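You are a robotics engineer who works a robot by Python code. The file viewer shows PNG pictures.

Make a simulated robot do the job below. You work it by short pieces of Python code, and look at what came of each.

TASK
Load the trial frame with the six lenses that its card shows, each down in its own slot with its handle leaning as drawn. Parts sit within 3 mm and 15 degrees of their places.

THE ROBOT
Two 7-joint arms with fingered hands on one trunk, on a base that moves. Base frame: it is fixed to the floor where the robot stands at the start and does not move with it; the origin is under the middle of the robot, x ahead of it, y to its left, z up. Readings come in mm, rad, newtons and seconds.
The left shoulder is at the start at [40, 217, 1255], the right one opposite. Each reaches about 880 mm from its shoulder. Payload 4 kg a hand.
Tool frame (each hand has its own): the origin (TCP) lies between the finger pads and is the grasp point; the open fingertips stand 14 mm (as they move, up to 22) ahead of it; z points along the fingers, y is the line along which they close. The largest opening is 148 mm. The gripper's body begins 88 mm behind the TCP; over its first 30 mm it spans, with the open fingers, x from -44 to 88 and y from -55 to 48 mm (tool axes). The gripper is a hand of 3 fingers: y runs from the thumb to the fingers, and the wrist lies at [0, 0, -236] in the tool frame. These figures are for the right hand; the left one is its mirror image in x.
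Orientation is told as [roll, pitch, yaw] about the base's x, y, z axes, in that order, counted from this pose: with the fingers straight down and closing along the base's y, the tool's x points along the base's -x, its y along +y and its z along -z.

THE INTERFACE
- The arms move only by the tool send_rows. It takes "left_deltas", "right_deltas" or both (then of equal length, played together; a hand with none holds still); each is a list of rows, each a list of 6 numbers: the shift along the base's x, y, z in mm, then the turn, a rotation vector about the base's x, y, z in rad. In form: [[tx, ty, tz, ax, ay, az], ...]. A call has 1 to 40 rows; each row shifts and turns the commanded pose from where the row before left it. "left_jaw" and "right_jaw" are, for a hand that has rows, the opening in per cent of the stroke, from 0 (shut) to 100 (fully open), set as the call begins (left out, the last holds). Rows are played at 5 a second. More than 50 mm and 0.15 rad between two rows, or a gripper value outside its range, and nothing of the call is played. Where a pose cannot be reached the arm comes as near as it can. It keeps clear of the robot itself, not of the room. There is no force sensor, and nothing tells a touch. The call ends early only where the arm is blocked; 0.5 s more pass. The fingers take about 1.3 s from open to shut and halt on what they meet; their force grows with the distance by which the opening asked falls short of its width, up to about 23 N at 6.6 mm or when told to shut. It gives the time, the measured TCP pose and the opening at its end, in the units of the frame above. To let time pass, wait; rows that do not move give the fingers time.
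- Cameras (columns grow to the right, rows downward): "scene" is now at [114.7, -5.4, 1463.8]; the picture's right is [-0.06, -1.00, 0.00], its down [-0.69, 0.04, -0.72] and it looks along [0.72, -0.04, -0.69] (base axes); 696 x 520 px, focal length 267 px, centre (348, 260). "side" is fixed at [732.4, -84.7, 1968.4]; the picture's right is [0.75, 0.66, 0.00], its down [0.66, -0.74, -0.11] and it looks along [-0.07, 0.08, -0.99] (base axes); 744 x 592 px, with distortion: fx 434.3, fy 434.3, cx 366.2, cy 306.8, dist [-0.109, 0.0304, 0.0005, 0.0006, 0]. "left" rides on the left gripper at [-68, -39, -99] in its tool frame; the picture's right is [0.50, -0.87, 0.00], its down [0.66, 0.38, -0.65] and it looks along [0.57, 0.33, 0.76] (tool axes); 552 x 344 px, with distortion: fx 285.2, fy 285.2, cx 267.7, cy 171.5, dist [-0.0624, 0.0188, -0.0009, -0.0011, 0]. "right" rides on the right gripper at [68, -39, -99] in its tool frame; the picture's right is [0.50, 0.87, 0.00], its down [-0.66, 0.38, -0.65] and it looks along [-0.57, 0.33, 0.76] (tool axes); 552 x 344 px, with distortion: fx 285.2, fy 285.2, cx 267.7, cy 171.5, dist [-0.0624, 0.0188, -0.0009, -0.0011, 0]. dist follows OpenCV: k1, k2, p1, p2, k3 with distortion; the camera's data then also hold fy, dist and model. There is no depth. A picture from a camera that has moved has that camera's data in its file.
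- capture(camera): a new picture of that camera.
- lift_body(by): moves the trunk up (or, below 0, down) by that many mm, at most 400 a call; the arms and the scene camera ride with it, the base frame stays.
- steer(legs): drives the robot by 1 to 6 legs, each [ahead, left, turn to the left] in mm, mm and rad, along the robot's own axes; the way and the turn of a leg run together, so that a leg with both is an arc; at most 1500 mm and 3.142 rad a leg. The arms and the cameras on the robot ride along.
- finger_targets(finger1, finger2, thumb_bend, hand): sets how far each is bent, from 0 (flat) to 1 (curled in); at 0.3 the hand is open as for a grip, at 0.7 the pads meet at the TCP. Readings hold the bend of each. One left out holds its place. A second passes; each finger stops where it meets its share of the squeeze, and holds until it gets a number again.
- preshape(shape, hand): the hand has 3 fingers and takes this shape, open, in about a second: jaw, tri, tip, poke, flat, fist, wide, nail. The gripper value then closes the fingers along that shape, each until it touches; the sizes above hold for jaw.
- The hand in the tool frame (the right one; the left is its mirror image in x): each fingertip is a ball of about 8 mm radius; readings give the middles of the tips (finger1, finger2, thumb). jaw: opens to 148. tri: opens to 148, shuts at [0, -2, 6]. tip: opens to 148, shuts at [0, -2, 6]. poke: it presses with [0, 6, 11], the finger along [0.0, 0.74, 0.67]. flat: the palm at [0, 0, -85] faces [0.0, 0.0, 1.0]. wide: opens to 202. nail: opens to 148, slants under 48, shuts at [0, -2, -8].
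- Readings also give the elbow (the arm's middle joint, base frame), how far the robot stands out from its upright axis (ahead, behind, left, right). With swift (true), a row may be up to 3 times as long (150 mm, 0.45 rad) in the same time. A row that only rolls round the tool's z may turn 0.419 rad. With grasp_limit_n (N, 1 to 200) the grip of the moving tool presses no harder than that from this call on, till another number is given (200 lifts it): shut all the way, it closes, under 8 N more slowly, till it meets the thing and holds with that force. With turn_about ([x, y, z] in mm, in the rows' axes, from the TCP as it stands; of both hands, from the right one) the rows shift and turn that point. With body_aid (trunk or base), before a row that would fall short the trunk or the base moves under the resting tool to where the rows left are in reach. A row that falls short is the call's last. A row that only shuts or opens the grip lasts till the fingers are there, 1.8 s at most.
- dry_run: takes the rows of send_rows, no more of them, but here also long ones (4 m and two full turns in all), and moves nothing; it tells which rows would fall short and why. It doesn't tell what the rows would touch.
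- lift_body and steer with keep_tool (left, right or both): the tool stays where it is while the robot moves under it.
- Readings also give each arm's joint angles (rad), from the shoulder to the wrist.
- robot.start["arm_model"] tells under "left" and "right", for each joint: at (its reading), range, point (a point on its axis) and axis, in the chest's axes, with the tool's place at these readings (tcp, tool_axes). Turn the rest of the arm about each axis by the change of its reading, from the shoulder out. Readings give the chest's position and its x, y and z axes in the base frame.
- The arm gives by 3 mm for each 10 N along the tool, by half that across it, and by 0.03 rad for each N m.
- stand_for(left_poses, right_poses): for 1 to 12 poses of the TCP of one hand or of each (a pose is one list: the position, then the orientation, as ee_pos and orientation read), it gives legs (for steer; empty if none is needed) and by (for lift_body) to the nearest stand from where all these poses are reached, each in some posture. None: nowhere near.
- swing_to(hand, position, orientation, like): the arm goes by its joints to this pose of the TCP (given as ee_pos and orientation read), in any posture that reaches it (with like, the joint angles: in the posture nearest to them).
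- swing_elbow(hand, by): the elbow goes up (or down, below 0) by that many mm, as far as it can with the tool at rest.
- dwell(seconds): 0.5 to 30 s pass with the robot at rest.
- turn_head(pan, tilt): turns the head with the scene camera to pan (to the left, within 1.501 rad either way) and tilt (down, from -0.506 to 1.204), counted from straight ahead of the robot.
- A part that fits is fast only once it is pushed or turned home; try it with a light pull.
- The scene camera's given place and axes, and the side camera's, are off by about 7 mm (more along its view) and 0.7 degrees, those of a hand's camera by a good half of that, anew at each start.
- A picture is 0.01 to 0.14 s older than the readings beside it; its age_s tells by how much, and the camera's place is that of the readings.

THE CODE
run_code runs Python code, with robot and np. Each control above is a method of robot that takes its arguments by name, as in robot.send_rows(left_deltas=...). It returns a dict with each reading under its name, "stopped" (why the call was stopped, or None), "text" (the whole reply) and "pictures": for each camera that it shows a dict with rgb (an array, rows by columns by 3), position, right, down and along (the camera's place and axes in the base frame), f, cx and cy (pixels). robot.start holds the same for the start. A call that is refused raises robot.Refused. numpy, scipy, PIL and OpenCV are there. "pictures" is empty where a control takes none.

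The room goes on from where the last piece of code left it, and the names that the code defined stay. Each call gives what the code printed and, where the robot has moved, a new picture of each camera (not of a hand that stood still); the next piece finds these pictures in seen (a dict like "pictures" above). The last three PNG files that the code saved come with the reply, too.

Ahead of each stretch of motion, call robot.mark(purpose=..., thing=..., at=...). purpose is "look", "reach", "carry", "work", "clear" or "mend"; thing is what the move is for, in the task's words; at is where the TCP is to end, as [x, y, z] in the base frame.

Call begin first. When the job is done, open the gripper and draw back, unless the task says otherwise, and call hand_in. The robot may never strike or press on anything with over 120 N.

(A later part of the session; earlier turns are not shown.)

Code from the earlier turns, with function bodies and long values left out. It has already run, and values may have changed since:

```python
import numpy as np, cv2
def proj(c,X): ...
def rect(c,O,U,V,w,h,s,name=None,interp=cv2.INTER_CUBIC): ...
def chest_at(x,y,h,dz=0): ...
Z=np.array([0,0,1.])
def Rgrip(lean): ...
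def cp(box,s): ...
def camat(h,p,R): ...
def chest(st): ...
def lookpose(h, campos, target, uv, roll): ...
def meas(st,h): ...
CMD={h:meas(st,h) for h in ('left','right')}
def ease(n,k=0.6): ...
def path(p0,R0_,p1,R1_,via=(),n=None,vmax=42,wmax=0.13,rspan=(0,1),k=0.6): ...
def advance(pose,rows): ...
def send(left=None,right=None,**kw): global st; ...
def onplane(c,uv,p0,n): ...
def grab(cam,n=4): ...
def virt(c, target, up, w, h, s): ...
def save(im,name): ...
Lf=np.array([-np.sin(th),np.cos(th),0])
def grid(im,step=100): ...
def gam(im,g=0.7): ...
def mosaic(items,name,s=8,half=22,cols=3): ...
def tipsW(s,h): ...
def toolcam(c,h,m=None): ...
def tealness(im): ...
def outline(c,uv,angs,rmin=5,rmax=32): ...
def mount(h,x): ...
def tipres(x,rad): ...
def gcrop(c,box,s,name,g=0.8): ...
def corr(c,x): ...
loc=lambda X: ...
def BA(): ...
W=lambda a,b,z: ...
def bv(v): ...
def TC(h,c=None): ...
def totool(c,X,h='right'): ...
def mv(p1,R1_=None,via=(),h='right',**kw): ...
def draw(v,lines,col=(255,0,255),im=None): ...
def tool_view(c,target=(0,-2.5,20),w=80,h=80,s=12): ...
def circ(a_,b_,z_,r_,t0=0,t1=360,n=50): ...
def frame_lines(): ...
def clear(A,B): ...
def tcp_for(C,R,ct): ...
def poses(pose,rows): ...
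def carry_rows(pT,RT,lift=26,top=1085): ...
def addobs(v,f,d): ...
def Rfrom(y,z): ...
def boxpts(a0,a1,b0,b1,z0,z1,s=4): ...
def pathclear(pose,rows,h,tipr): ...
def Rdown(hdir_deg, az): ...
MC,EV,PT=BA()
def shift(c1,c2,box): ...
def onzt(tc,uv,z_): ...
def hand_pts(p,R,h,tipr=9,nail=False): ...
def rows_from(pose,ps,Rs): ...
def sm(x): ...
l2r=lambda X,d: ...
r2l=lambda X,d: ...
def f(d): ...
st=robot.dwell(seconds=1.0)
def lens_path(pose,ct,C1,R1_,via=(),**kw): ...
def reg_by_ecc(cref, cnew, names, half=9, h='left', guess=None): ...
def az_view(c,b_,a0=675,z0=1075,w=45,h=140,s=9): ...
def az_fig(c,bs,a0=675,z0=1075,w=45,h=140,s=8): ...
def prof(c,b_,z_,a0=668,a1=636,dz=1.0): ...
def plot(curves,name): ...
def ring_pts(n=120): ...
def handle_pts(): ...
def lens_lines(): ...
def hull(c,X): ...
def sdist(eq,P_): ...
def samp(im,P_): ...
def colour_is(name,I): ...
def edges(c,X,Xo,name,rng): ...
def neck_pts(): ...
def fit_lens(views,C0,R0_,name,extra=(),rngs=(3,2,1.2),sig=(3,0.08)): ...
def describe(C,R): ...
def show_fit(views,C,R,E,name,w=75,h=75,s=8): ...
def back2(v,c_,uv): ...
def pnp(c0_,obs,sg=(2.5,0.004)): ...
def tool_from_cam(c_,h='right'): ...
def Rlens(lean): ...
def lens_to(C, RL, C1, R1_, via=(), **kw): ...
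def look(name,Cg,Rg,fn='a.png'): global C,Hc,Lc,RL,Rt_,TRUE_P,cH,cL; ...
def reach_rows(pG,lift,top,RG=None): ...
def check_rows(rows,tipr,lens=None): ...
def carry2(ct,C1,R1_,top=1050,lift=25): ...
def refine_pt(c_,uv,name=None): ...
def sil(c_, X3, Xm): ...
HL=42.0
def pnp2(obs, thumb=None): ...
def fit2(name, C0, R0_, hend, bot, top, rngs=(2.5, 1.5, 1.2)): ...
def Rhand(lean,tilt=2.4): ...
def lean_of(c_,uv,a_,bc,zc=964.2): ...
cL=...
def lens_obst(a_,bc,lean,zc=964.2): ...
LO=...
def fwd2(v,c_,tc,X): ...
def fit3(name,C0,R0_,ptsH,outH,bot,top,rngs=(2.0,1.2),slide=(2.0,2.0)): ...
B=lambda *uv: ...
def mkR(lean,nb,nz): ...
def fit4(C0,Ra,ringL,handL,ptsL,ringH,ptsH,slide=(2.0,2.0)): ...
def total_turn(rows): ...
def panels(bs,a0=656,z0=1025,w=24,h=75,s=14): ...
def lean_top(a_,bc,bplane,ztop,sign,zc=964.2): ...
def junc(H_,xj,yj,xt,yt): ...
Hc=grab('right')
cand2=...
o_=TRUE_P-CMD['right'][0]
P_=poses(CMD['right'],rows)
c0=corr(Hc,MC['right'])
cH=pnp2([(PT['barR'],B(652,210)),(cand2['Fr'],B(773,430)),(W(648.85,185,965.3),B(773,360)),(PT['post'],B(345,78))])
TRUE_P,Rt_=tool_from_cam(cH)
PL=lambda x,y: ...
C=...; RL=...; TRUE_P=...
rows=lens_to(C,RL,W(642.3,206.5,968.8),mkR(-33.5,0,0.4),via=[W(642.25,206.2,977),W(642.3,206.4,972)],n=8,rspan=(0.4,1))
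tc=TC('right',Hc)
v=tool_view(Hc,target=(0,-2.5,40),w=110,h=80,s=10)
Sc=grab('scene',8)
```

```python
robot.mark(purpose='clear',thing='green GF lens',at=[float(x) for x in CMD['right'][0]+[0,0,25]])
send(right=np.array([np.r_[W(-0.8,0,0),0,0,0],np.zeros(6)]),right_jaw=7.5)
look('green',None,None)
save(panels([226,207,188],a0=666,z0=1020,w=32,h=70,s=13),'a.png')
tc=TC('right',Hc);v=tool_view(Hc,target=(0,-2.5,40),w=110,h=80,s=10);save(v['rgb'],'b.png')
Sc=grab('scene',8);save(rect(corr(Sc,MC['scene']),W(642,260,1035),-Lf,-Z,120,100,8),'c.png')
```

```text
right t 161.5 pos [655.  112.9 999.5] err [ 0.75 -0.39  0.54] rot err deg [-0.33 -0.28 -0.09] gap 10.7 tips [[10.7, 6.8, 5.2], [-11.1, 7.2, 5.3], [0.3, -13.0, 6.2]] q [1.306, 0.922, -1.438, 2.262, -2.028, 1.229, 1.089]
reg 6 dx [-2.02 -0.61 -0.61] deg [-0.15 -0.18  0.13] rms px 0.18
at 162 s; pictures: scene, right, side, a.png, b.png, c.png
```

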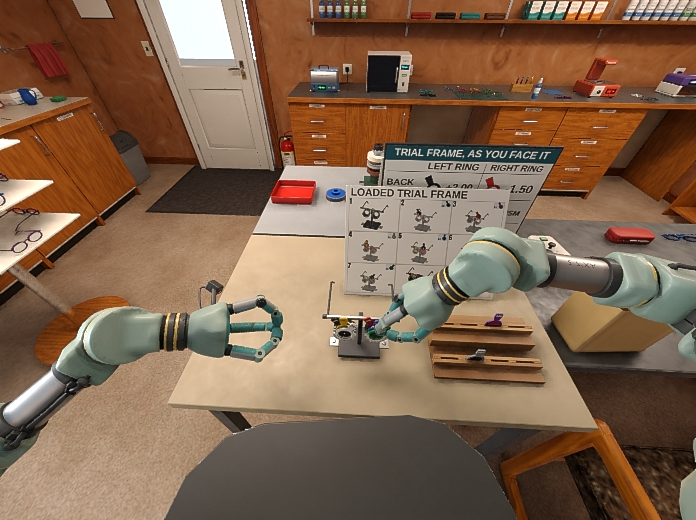

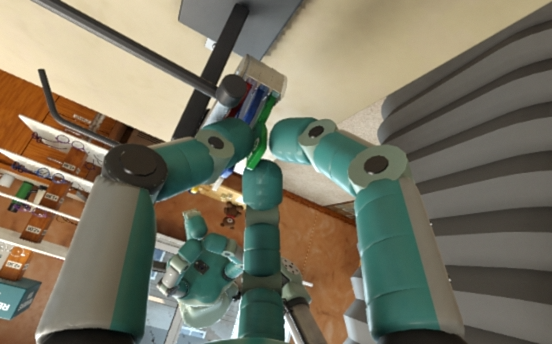

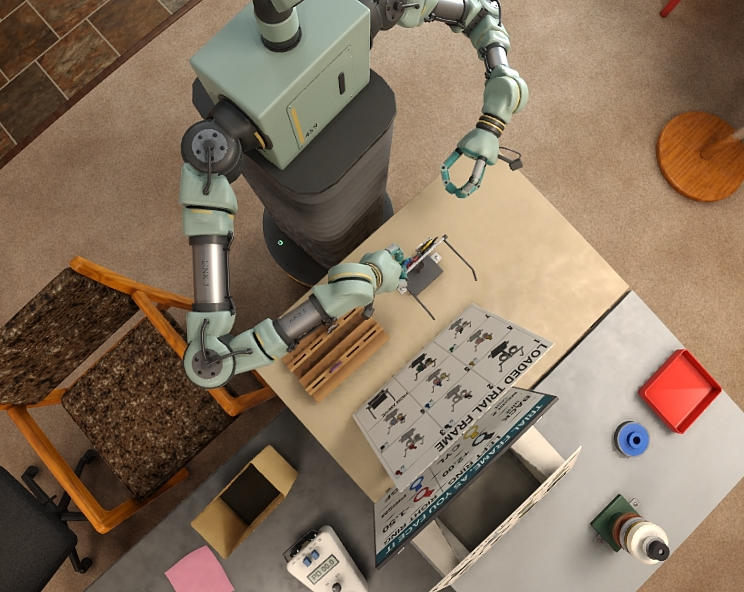

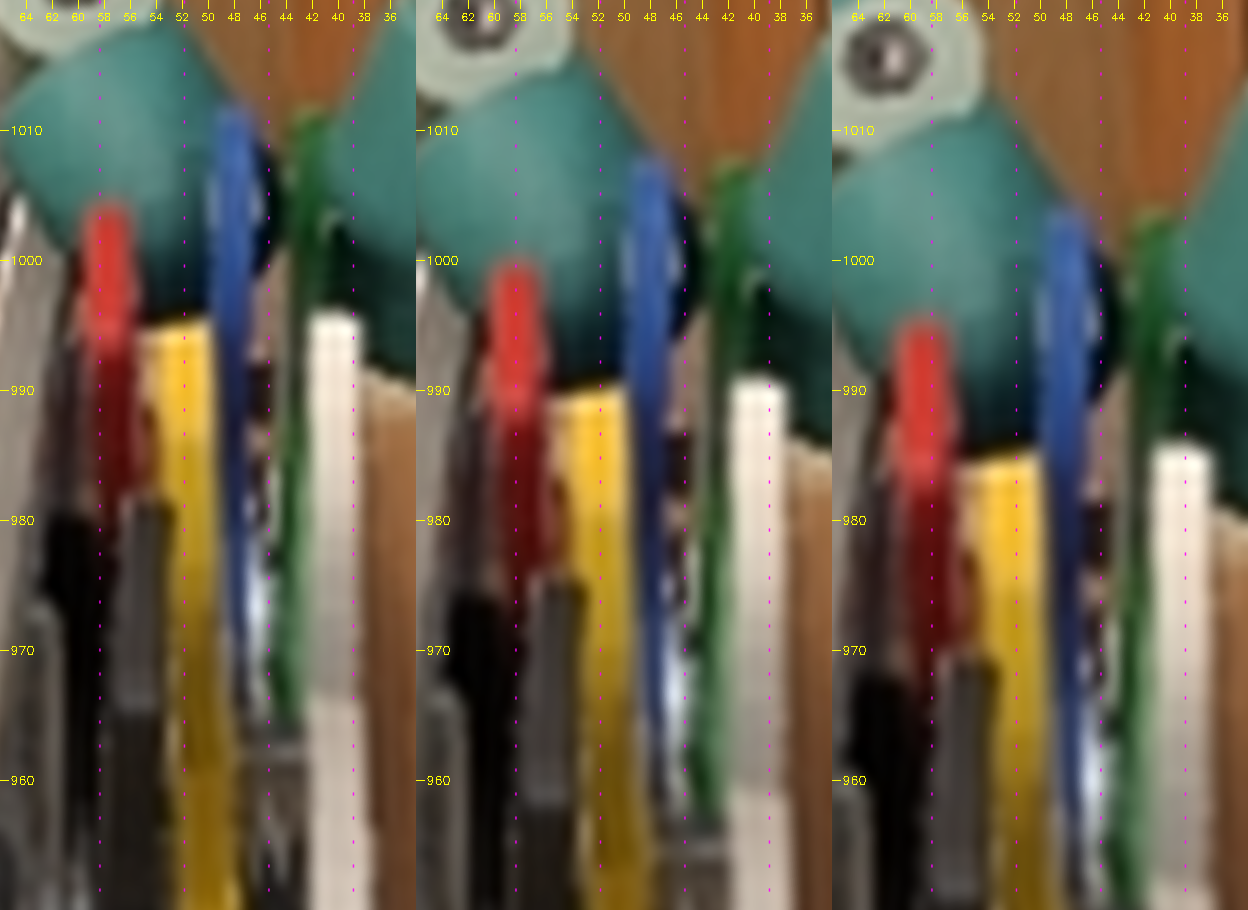

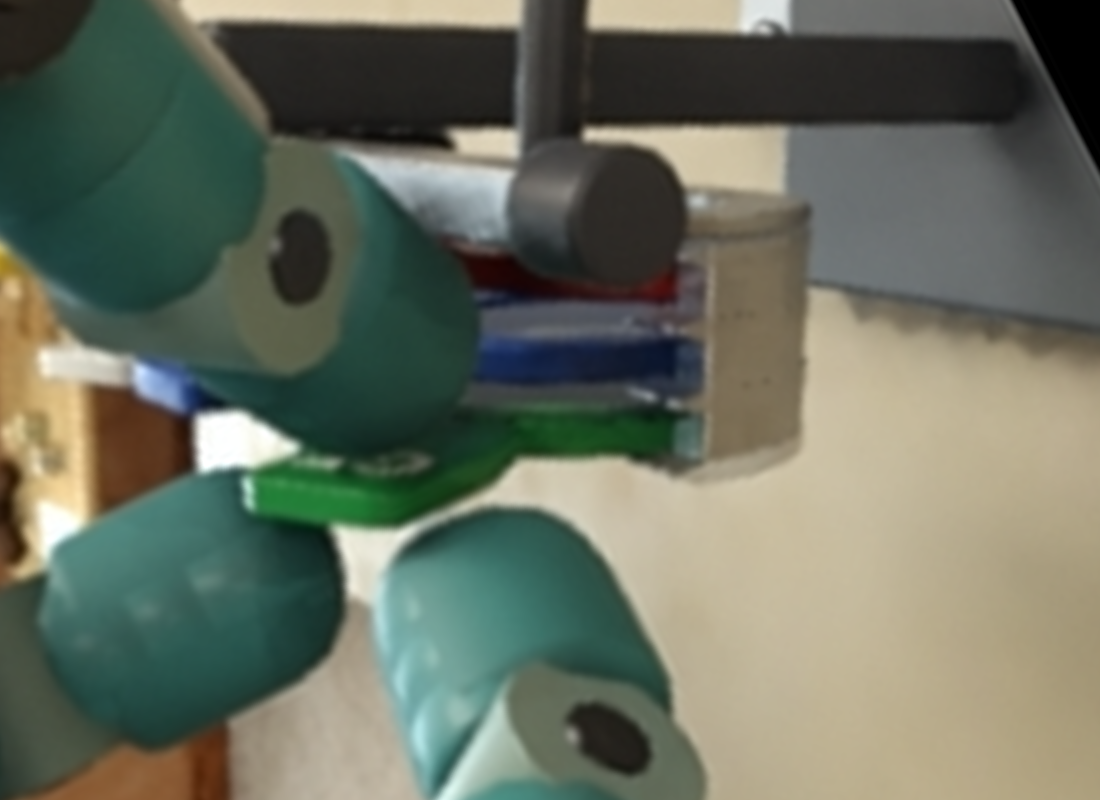

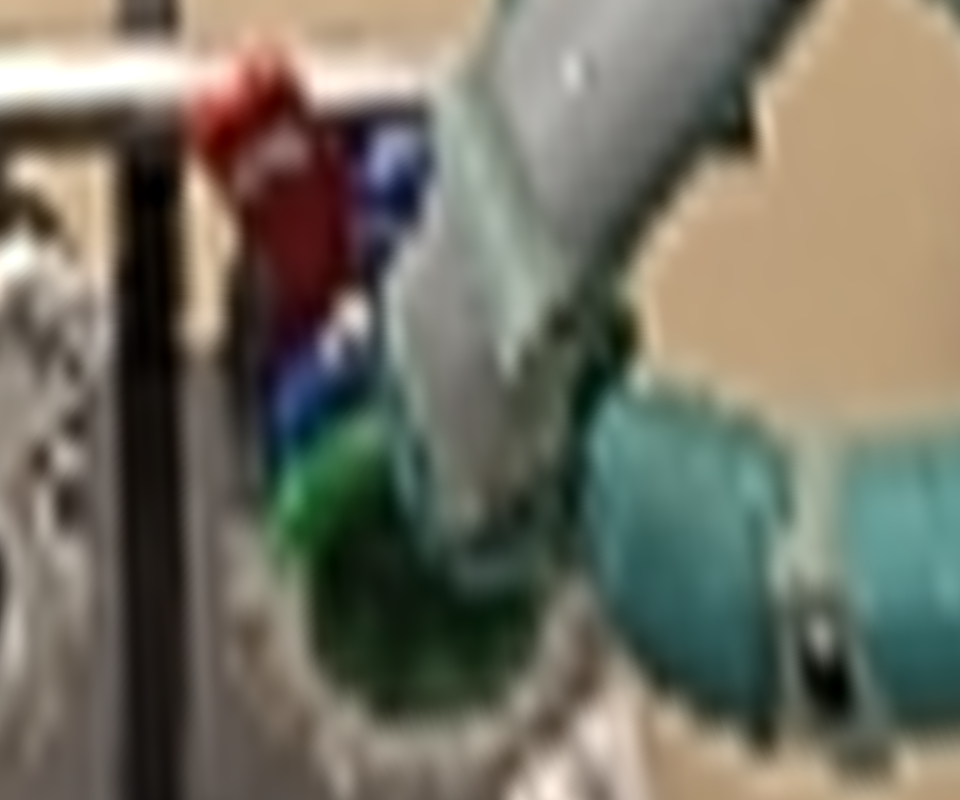

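```python
rows=np.array([np.r_[W(*d),0,0,0] for d in[(0,-1,2.5),(0,-2.6,4.5),(0,-4.5,7.5),(-1,-8,12),(-4,-12,16),(-6,-12,14),(-4,-6,6)]])
robot.mark(purpose='clear',thing='green GF lens',at=[float(x) for x in advance(CMD['right'],rows)[0]])
assert check_rows(rows,14)
send(right=rows)
look('green',None,None)
save(panels([291,250,207],a0=668,z0=1020,w=34,h=75,s=12),'a.png')
tc=TC('right',Hc);v=virt(cH,W(650,238,980),Z,170,110,7) if False else tool_view(Hc,target=(5,-12,105),w=170,h=80,s=7);save(v['rgb'],'b.png')
Sc=grab('scene',12);save(rect(corr(Sc,MC['scene']),W(642,330,1035),-Lf,-Z,180,110,6),'c.png')
```

```text
7 room [-8, -5, 0, 13, 33, 52, 61]
left 179
every row is in reach
right t 163.4 pos [ 632.8   67.4 1062.5] err [-1.26 -1.82  1.04] rot err deg [-0.33 -0.28 -0.09] gap 10.1 tips [[12.5, 7.6, 6.1], [-11.1, 7.2, 5.3], [0.3, -13.0, 6.2]] q [1.428, 1.082, -1.367, 2.337, -1.834, 1.311, 0.979]
reg 6 dx [-1.83 -0.77 -0.72] deg [-0.08 -0.15  0.1 ] rms px 0.15
at 163 s; pictures: scene, right, side, a.png, b.png, c.png
```

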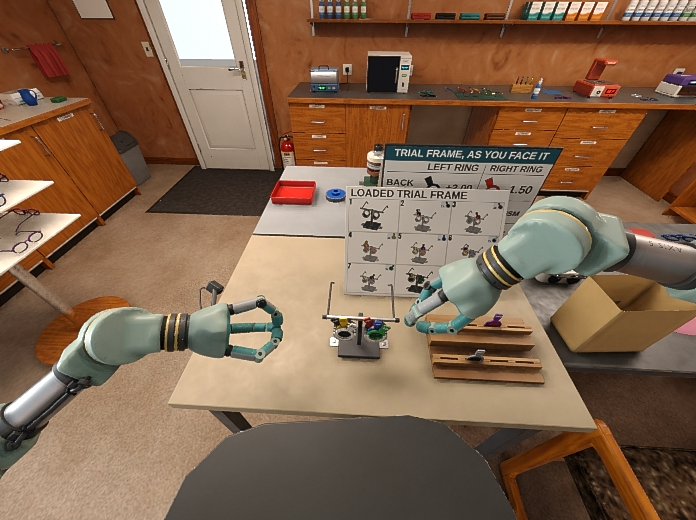

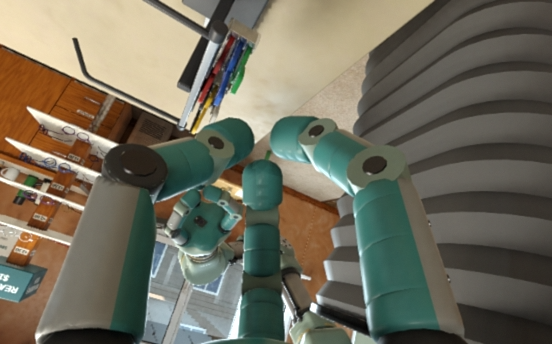

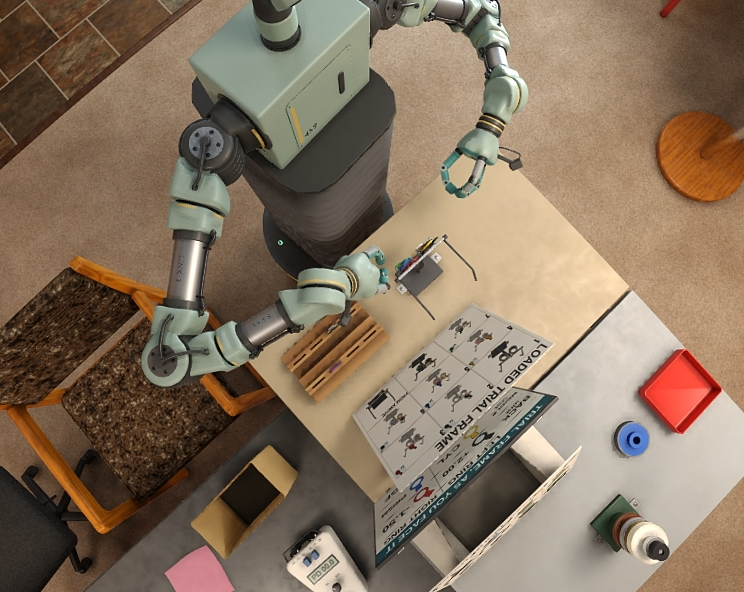

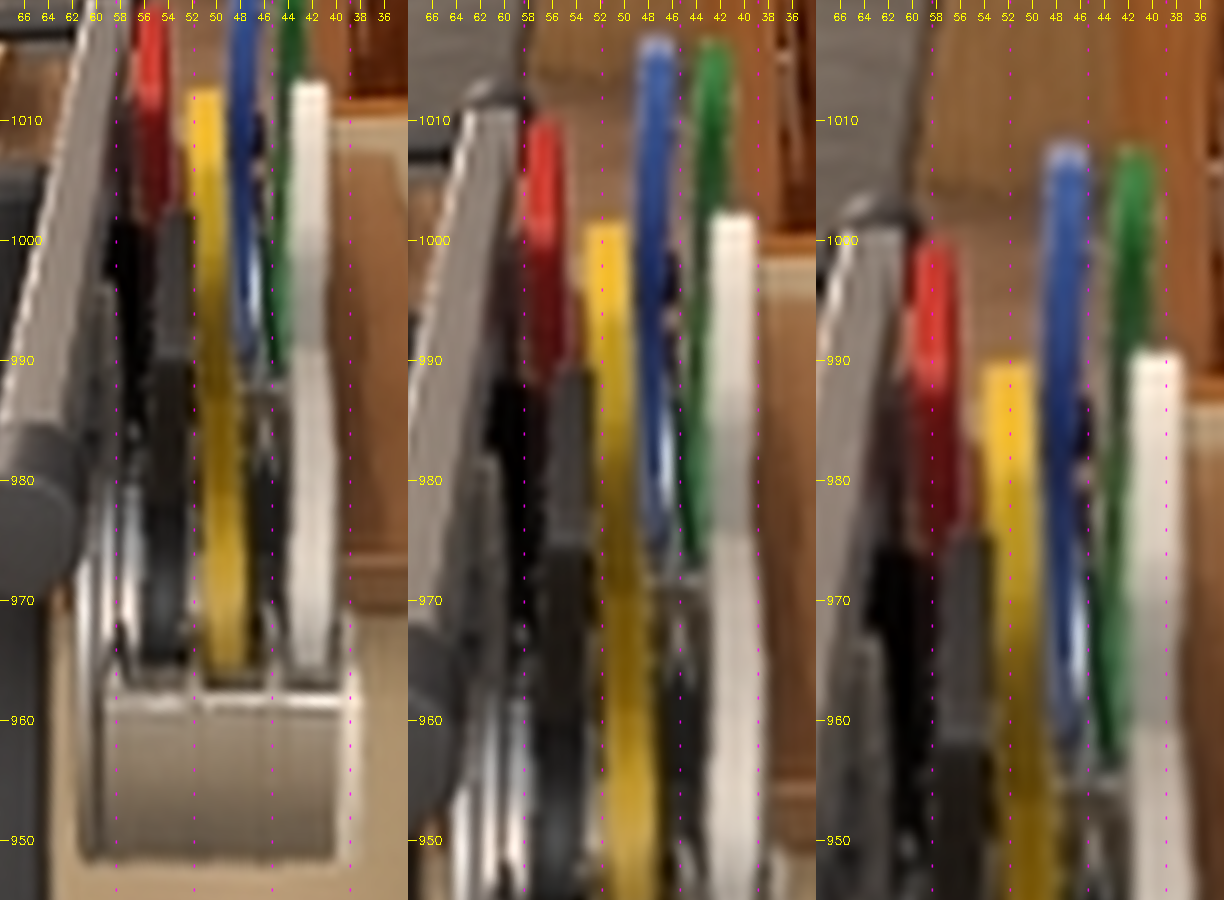

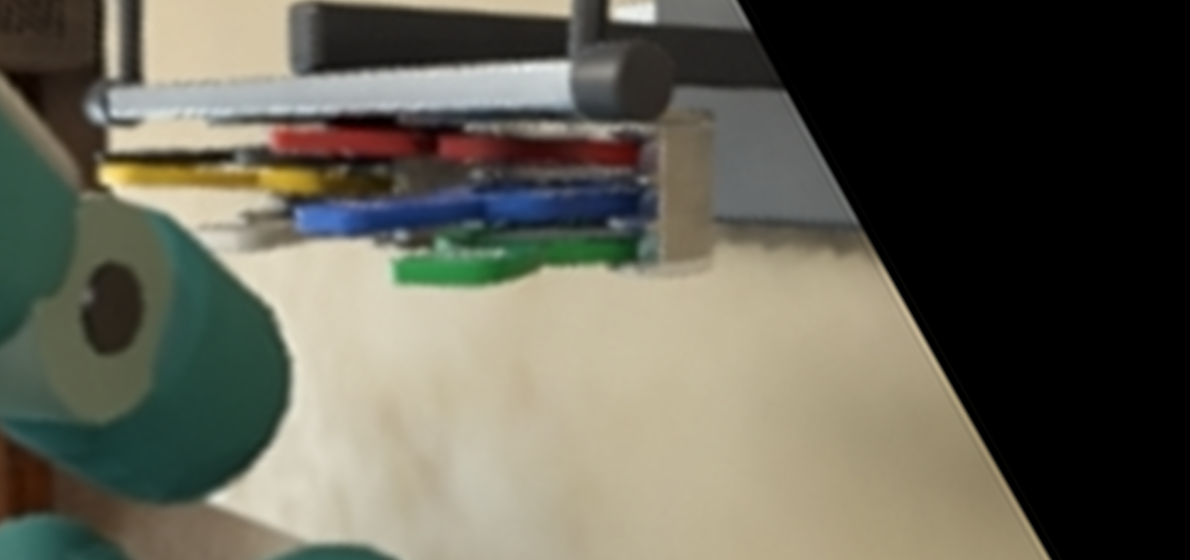

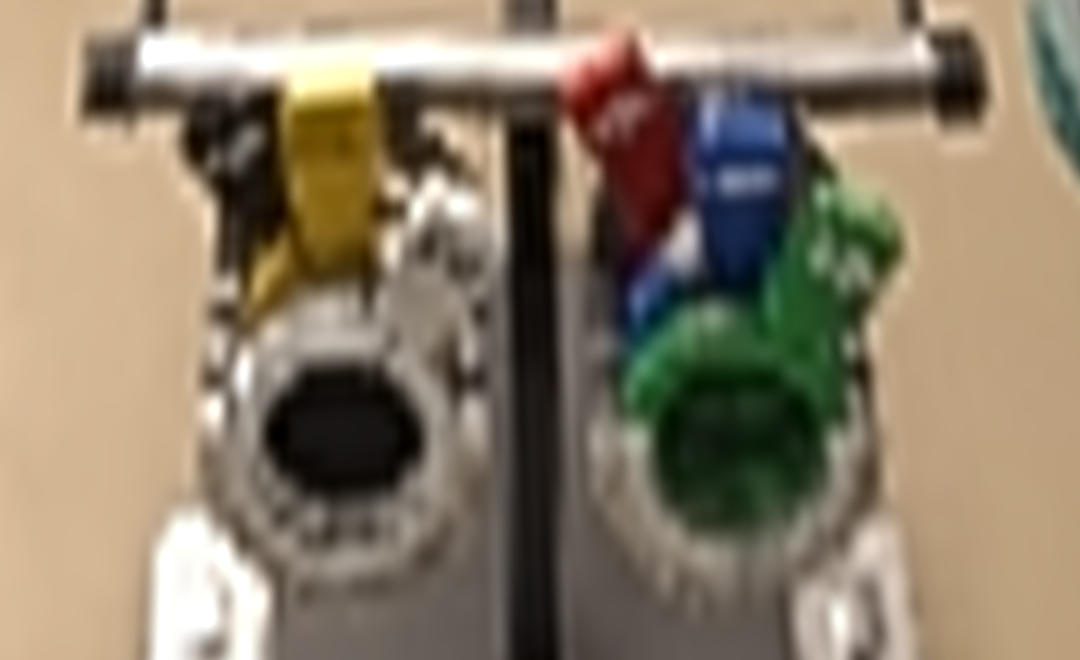

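```python
c0=corr(Hc,MC['right'])
cH=pnp2([(PT['barL'],B(103,103)),(PT['barR'],B(620,80)),(cand2['Fr'],B(648,248)),(W(648.85,185,965.3),B(648,200)),(PT['post'],B(310,38))])
print('green',lean_of(cH,B(447,272),642.35,206.6),'blue',lean_of(cH,B(322,221),648.85,206.6))
print('red',lean_top(657.5,206.6,207,1000.2,1),'black',lean_top(655,272,291,1002.7,1))
cS=corr(Sc,MC['scene']);ims=[]
for a_,items in((655.2,[(272,34.5),(206.6,30)]),(648.7,[(272,2),(206.6,-1)]),(642.2,[(272,-31),(206.6,-31)])):
    im=rect(cS,W(a_,320,1025),-Lf,-Z,160,90,5).copy()
    for bc,l in items:
        for X in(ring_pts(60)[:60],handle_pts()):
            P3=np.array([loc(x) for x in W(a_,bc,964.2)+X@Rlens(l).T]);uv=np.c_[(320-P3[:,1])*5,(1025-P3[:,2])*5].astype(np.float32)
            cv2.polylines(im,[cv2.convexHull(uv).round().astype(np.int32)],True,(255,0,255),1,cv2.LINE_AA)
    ims.append(im)
save(np.vstack(ims),'a.png')
save(cv2.resize(Sc['rgb'][130:400,320:600],None,fx=4,fy=4,interpolation=cv2.INTER_CUBIC),'b.png')
rR=path(*CMD['right'],CMD['right'][0]+W(-50,-70,60),CMD['right'][1],n=8)
rL=path(*CMD['left'],CMD['left'][0]+W(-50,60,50),CMD['left'][1],n=8)
print(robot.dry_run(left_deltas=rL.tolist(),right_deltas=rR.tolist())['text'].split('\n')[0])
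```

```text
pnp dx [-0.07 -1.46  0.16] [-0.07 -0.01 -0.02] [ 1.2 -2.1  0.6 -0.9 -0.6  0.1  0.2  0.5 -2.5  1.7 -0.  -0.6  0.1 -0.3 -0.  -0.1]
green (np.float64(-31.9), np.float64(640.8)) blue (np.float64(-2.8), np.float64(646.6))
red 29.75 black 34.5
every row is in reach
at 163 s; pictures: scene, side, a.png, b.png
```

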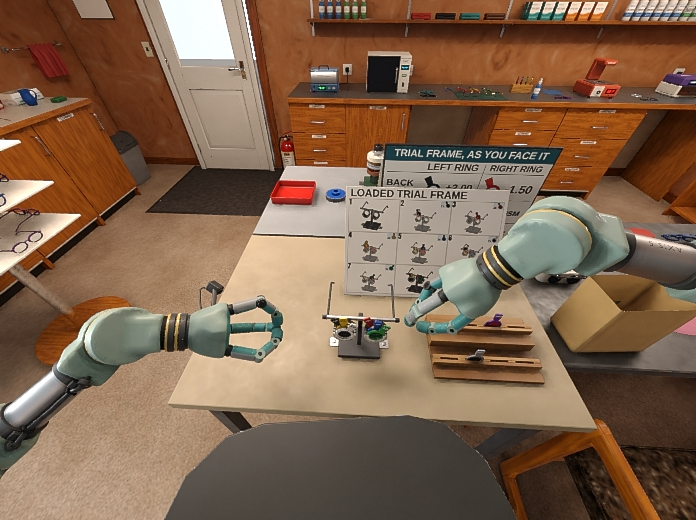

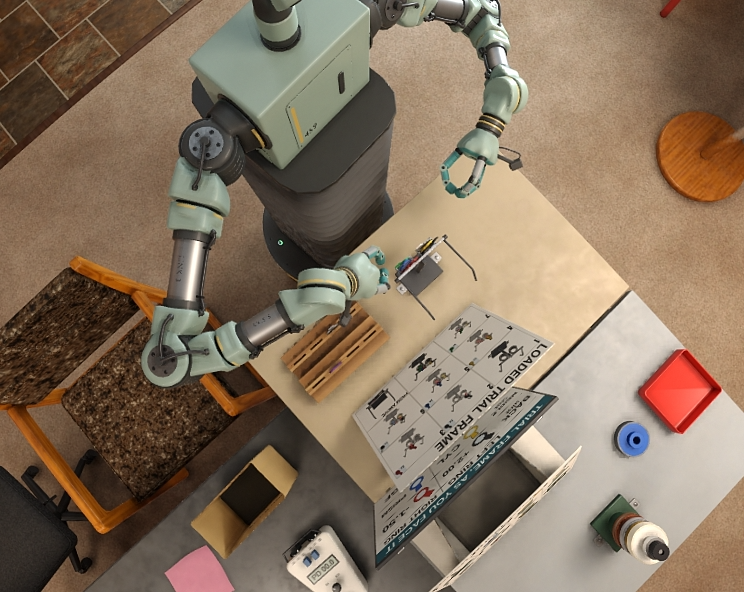

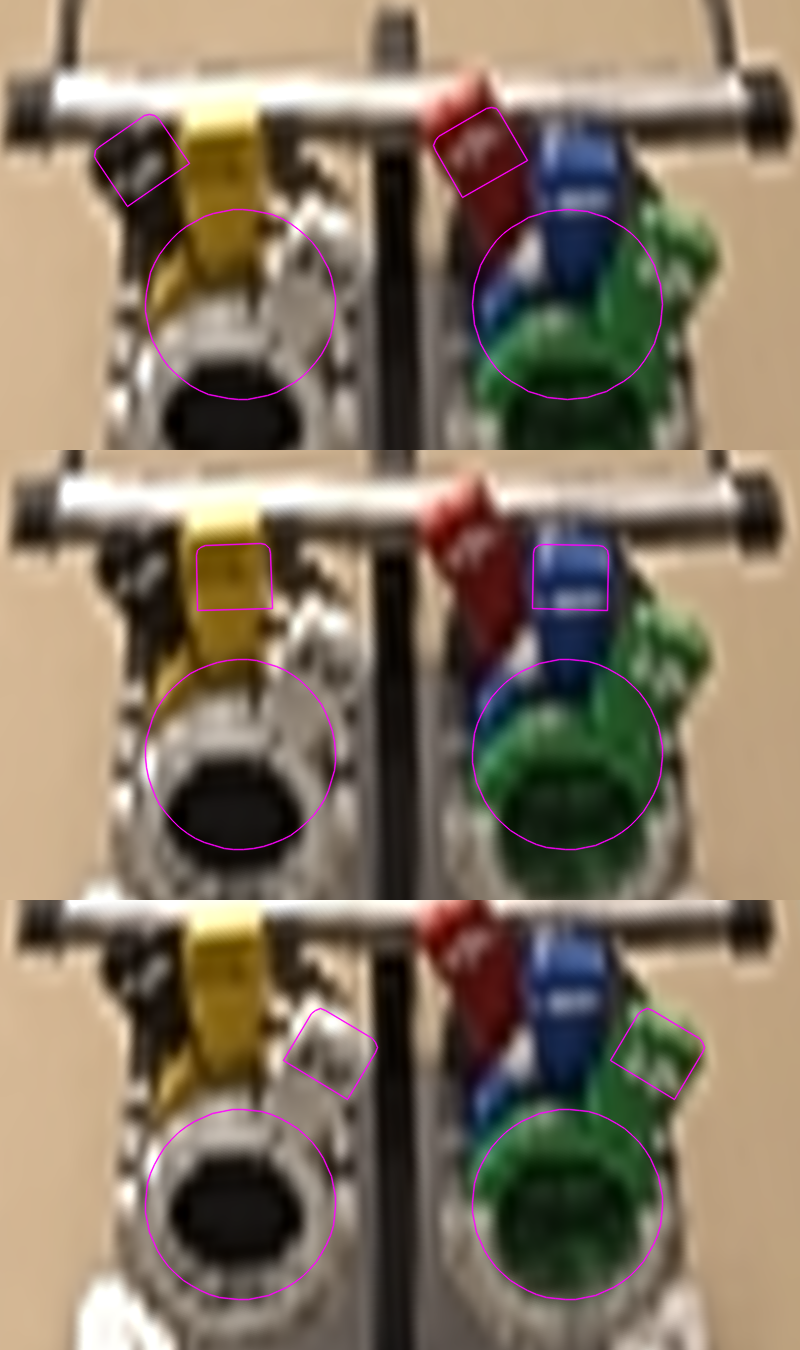

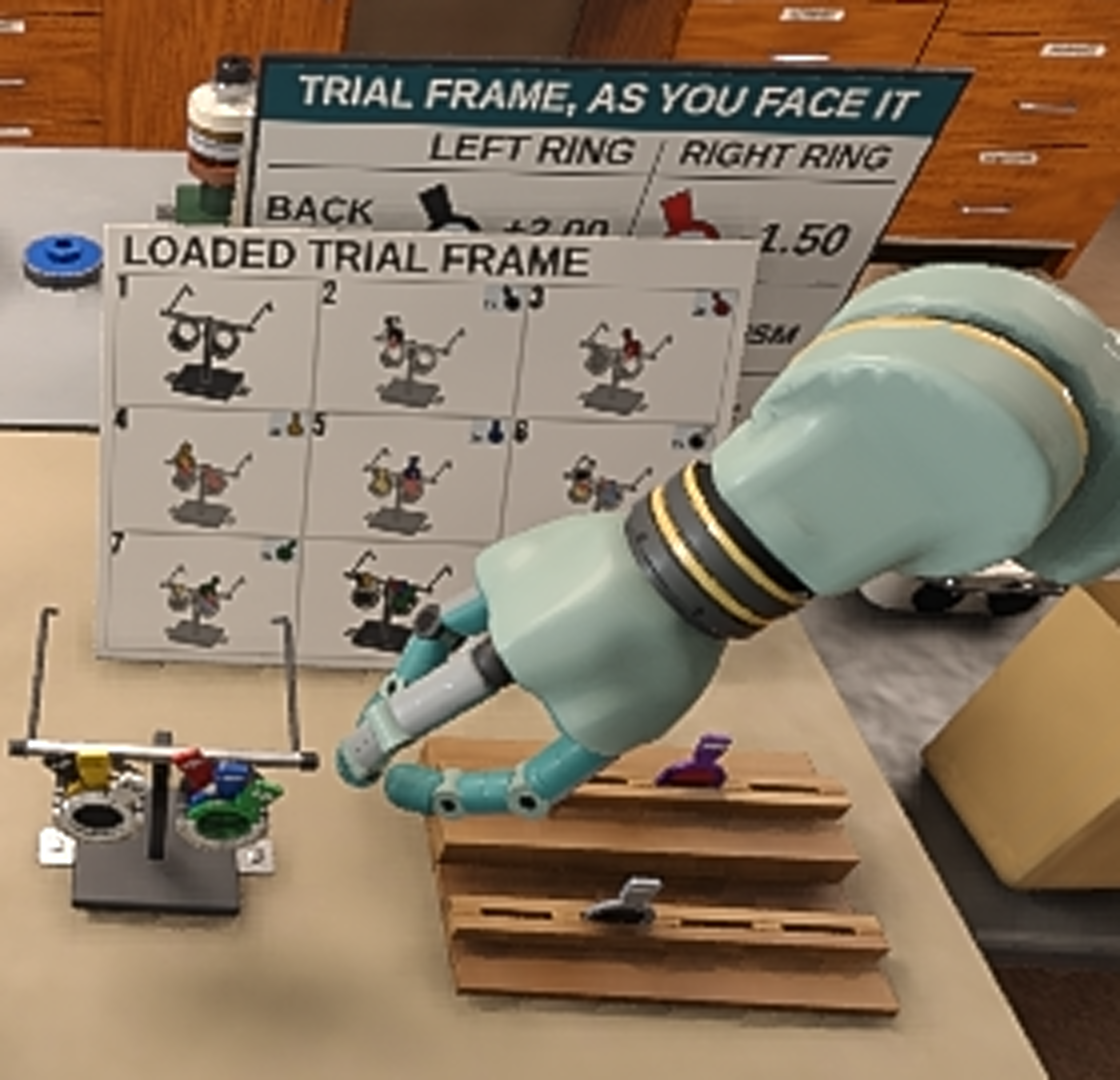

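```python
robot.mark(purpose='clear',thing='loaded trial frame',at=[float(x) for x in advance(CMD['right'],rR)[0]])
send(left=rL,right=rR,left_jaw=100,right_jaw=100)
Sc2=grab('scene',12)
a=rect(corr(Sc,MC['scene']),W(648,330,1035),-Lf,-Z,180,100,5);b=rect(corr(Sc2,MC['scene']),W(648,330,1035),-Lf,-Z,180,100,5)
save(np.vstack([a,b]),'a.png')
```

```text
left t 166.2 pos [ 608.9  385.5 1079.2] err [-0.74  0.45  1.32] rot err deg [-0.06  0.2   0.25] gap 148.1 tips [[-70.7, 41.0, 6.6], [71.0, 41.0, 5.5], [0.4, -82.1, 5.9]] q [0.014, 1.162, -0.089, 2.346, -1.419, 0.944, -0.648]
right t 166.2 pos [ 575.7    5.  1124.9] err [-0.66 -0.42  3.44] rot err deg [-0.33 -0.28 -0.09] gap 147.7 tips [[70.2, 41.1, 6.1], [-70.5, 40.6, 5.5], [1.0, -82.1, 6.2]] q [1.539, 1.342, -1.243, 2.436, -1.593, 1.452, 0.801]
at 166 s; pictures: scene, right, left, side, a.png
```

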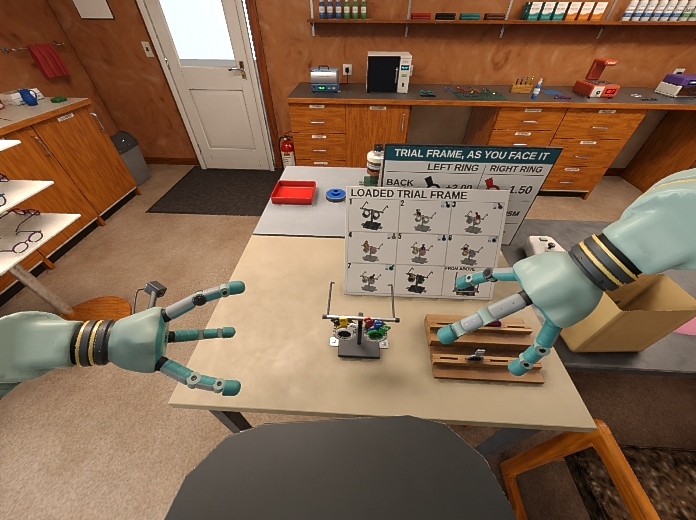

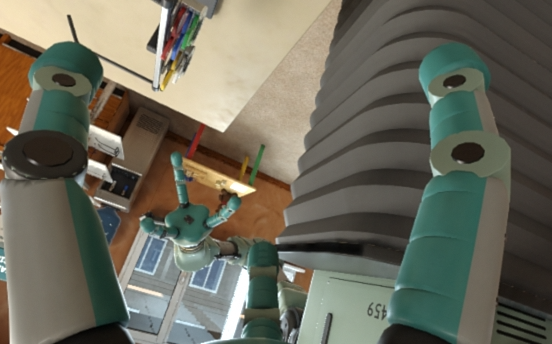

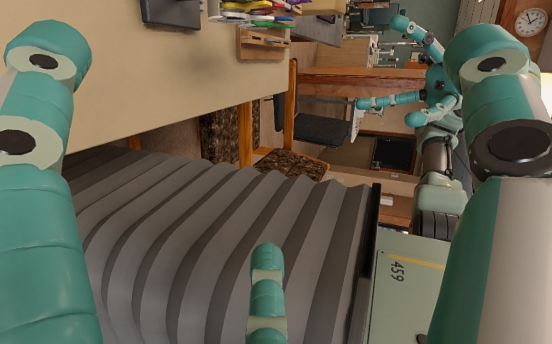

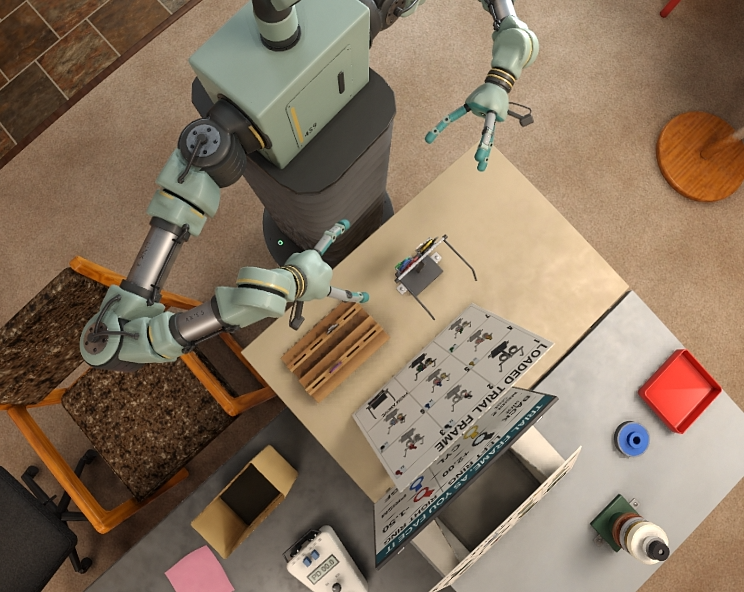

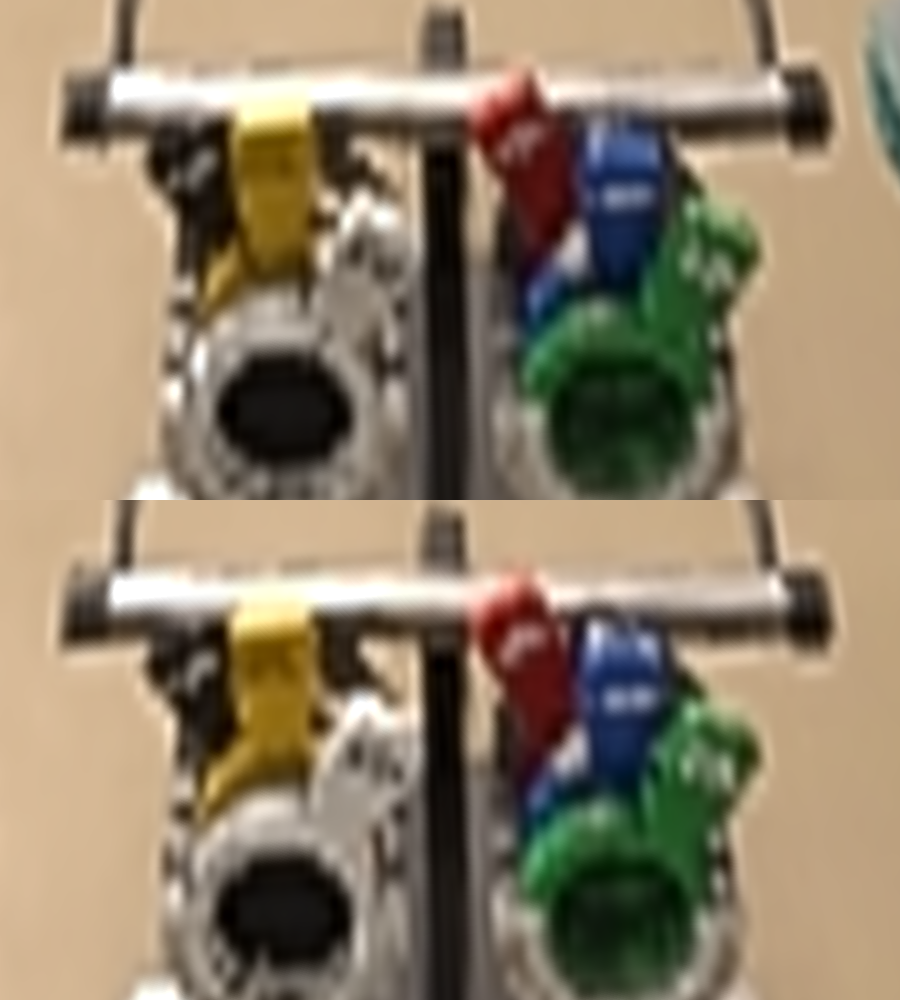

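Request:
hand_in()

```text
Handed in.
```

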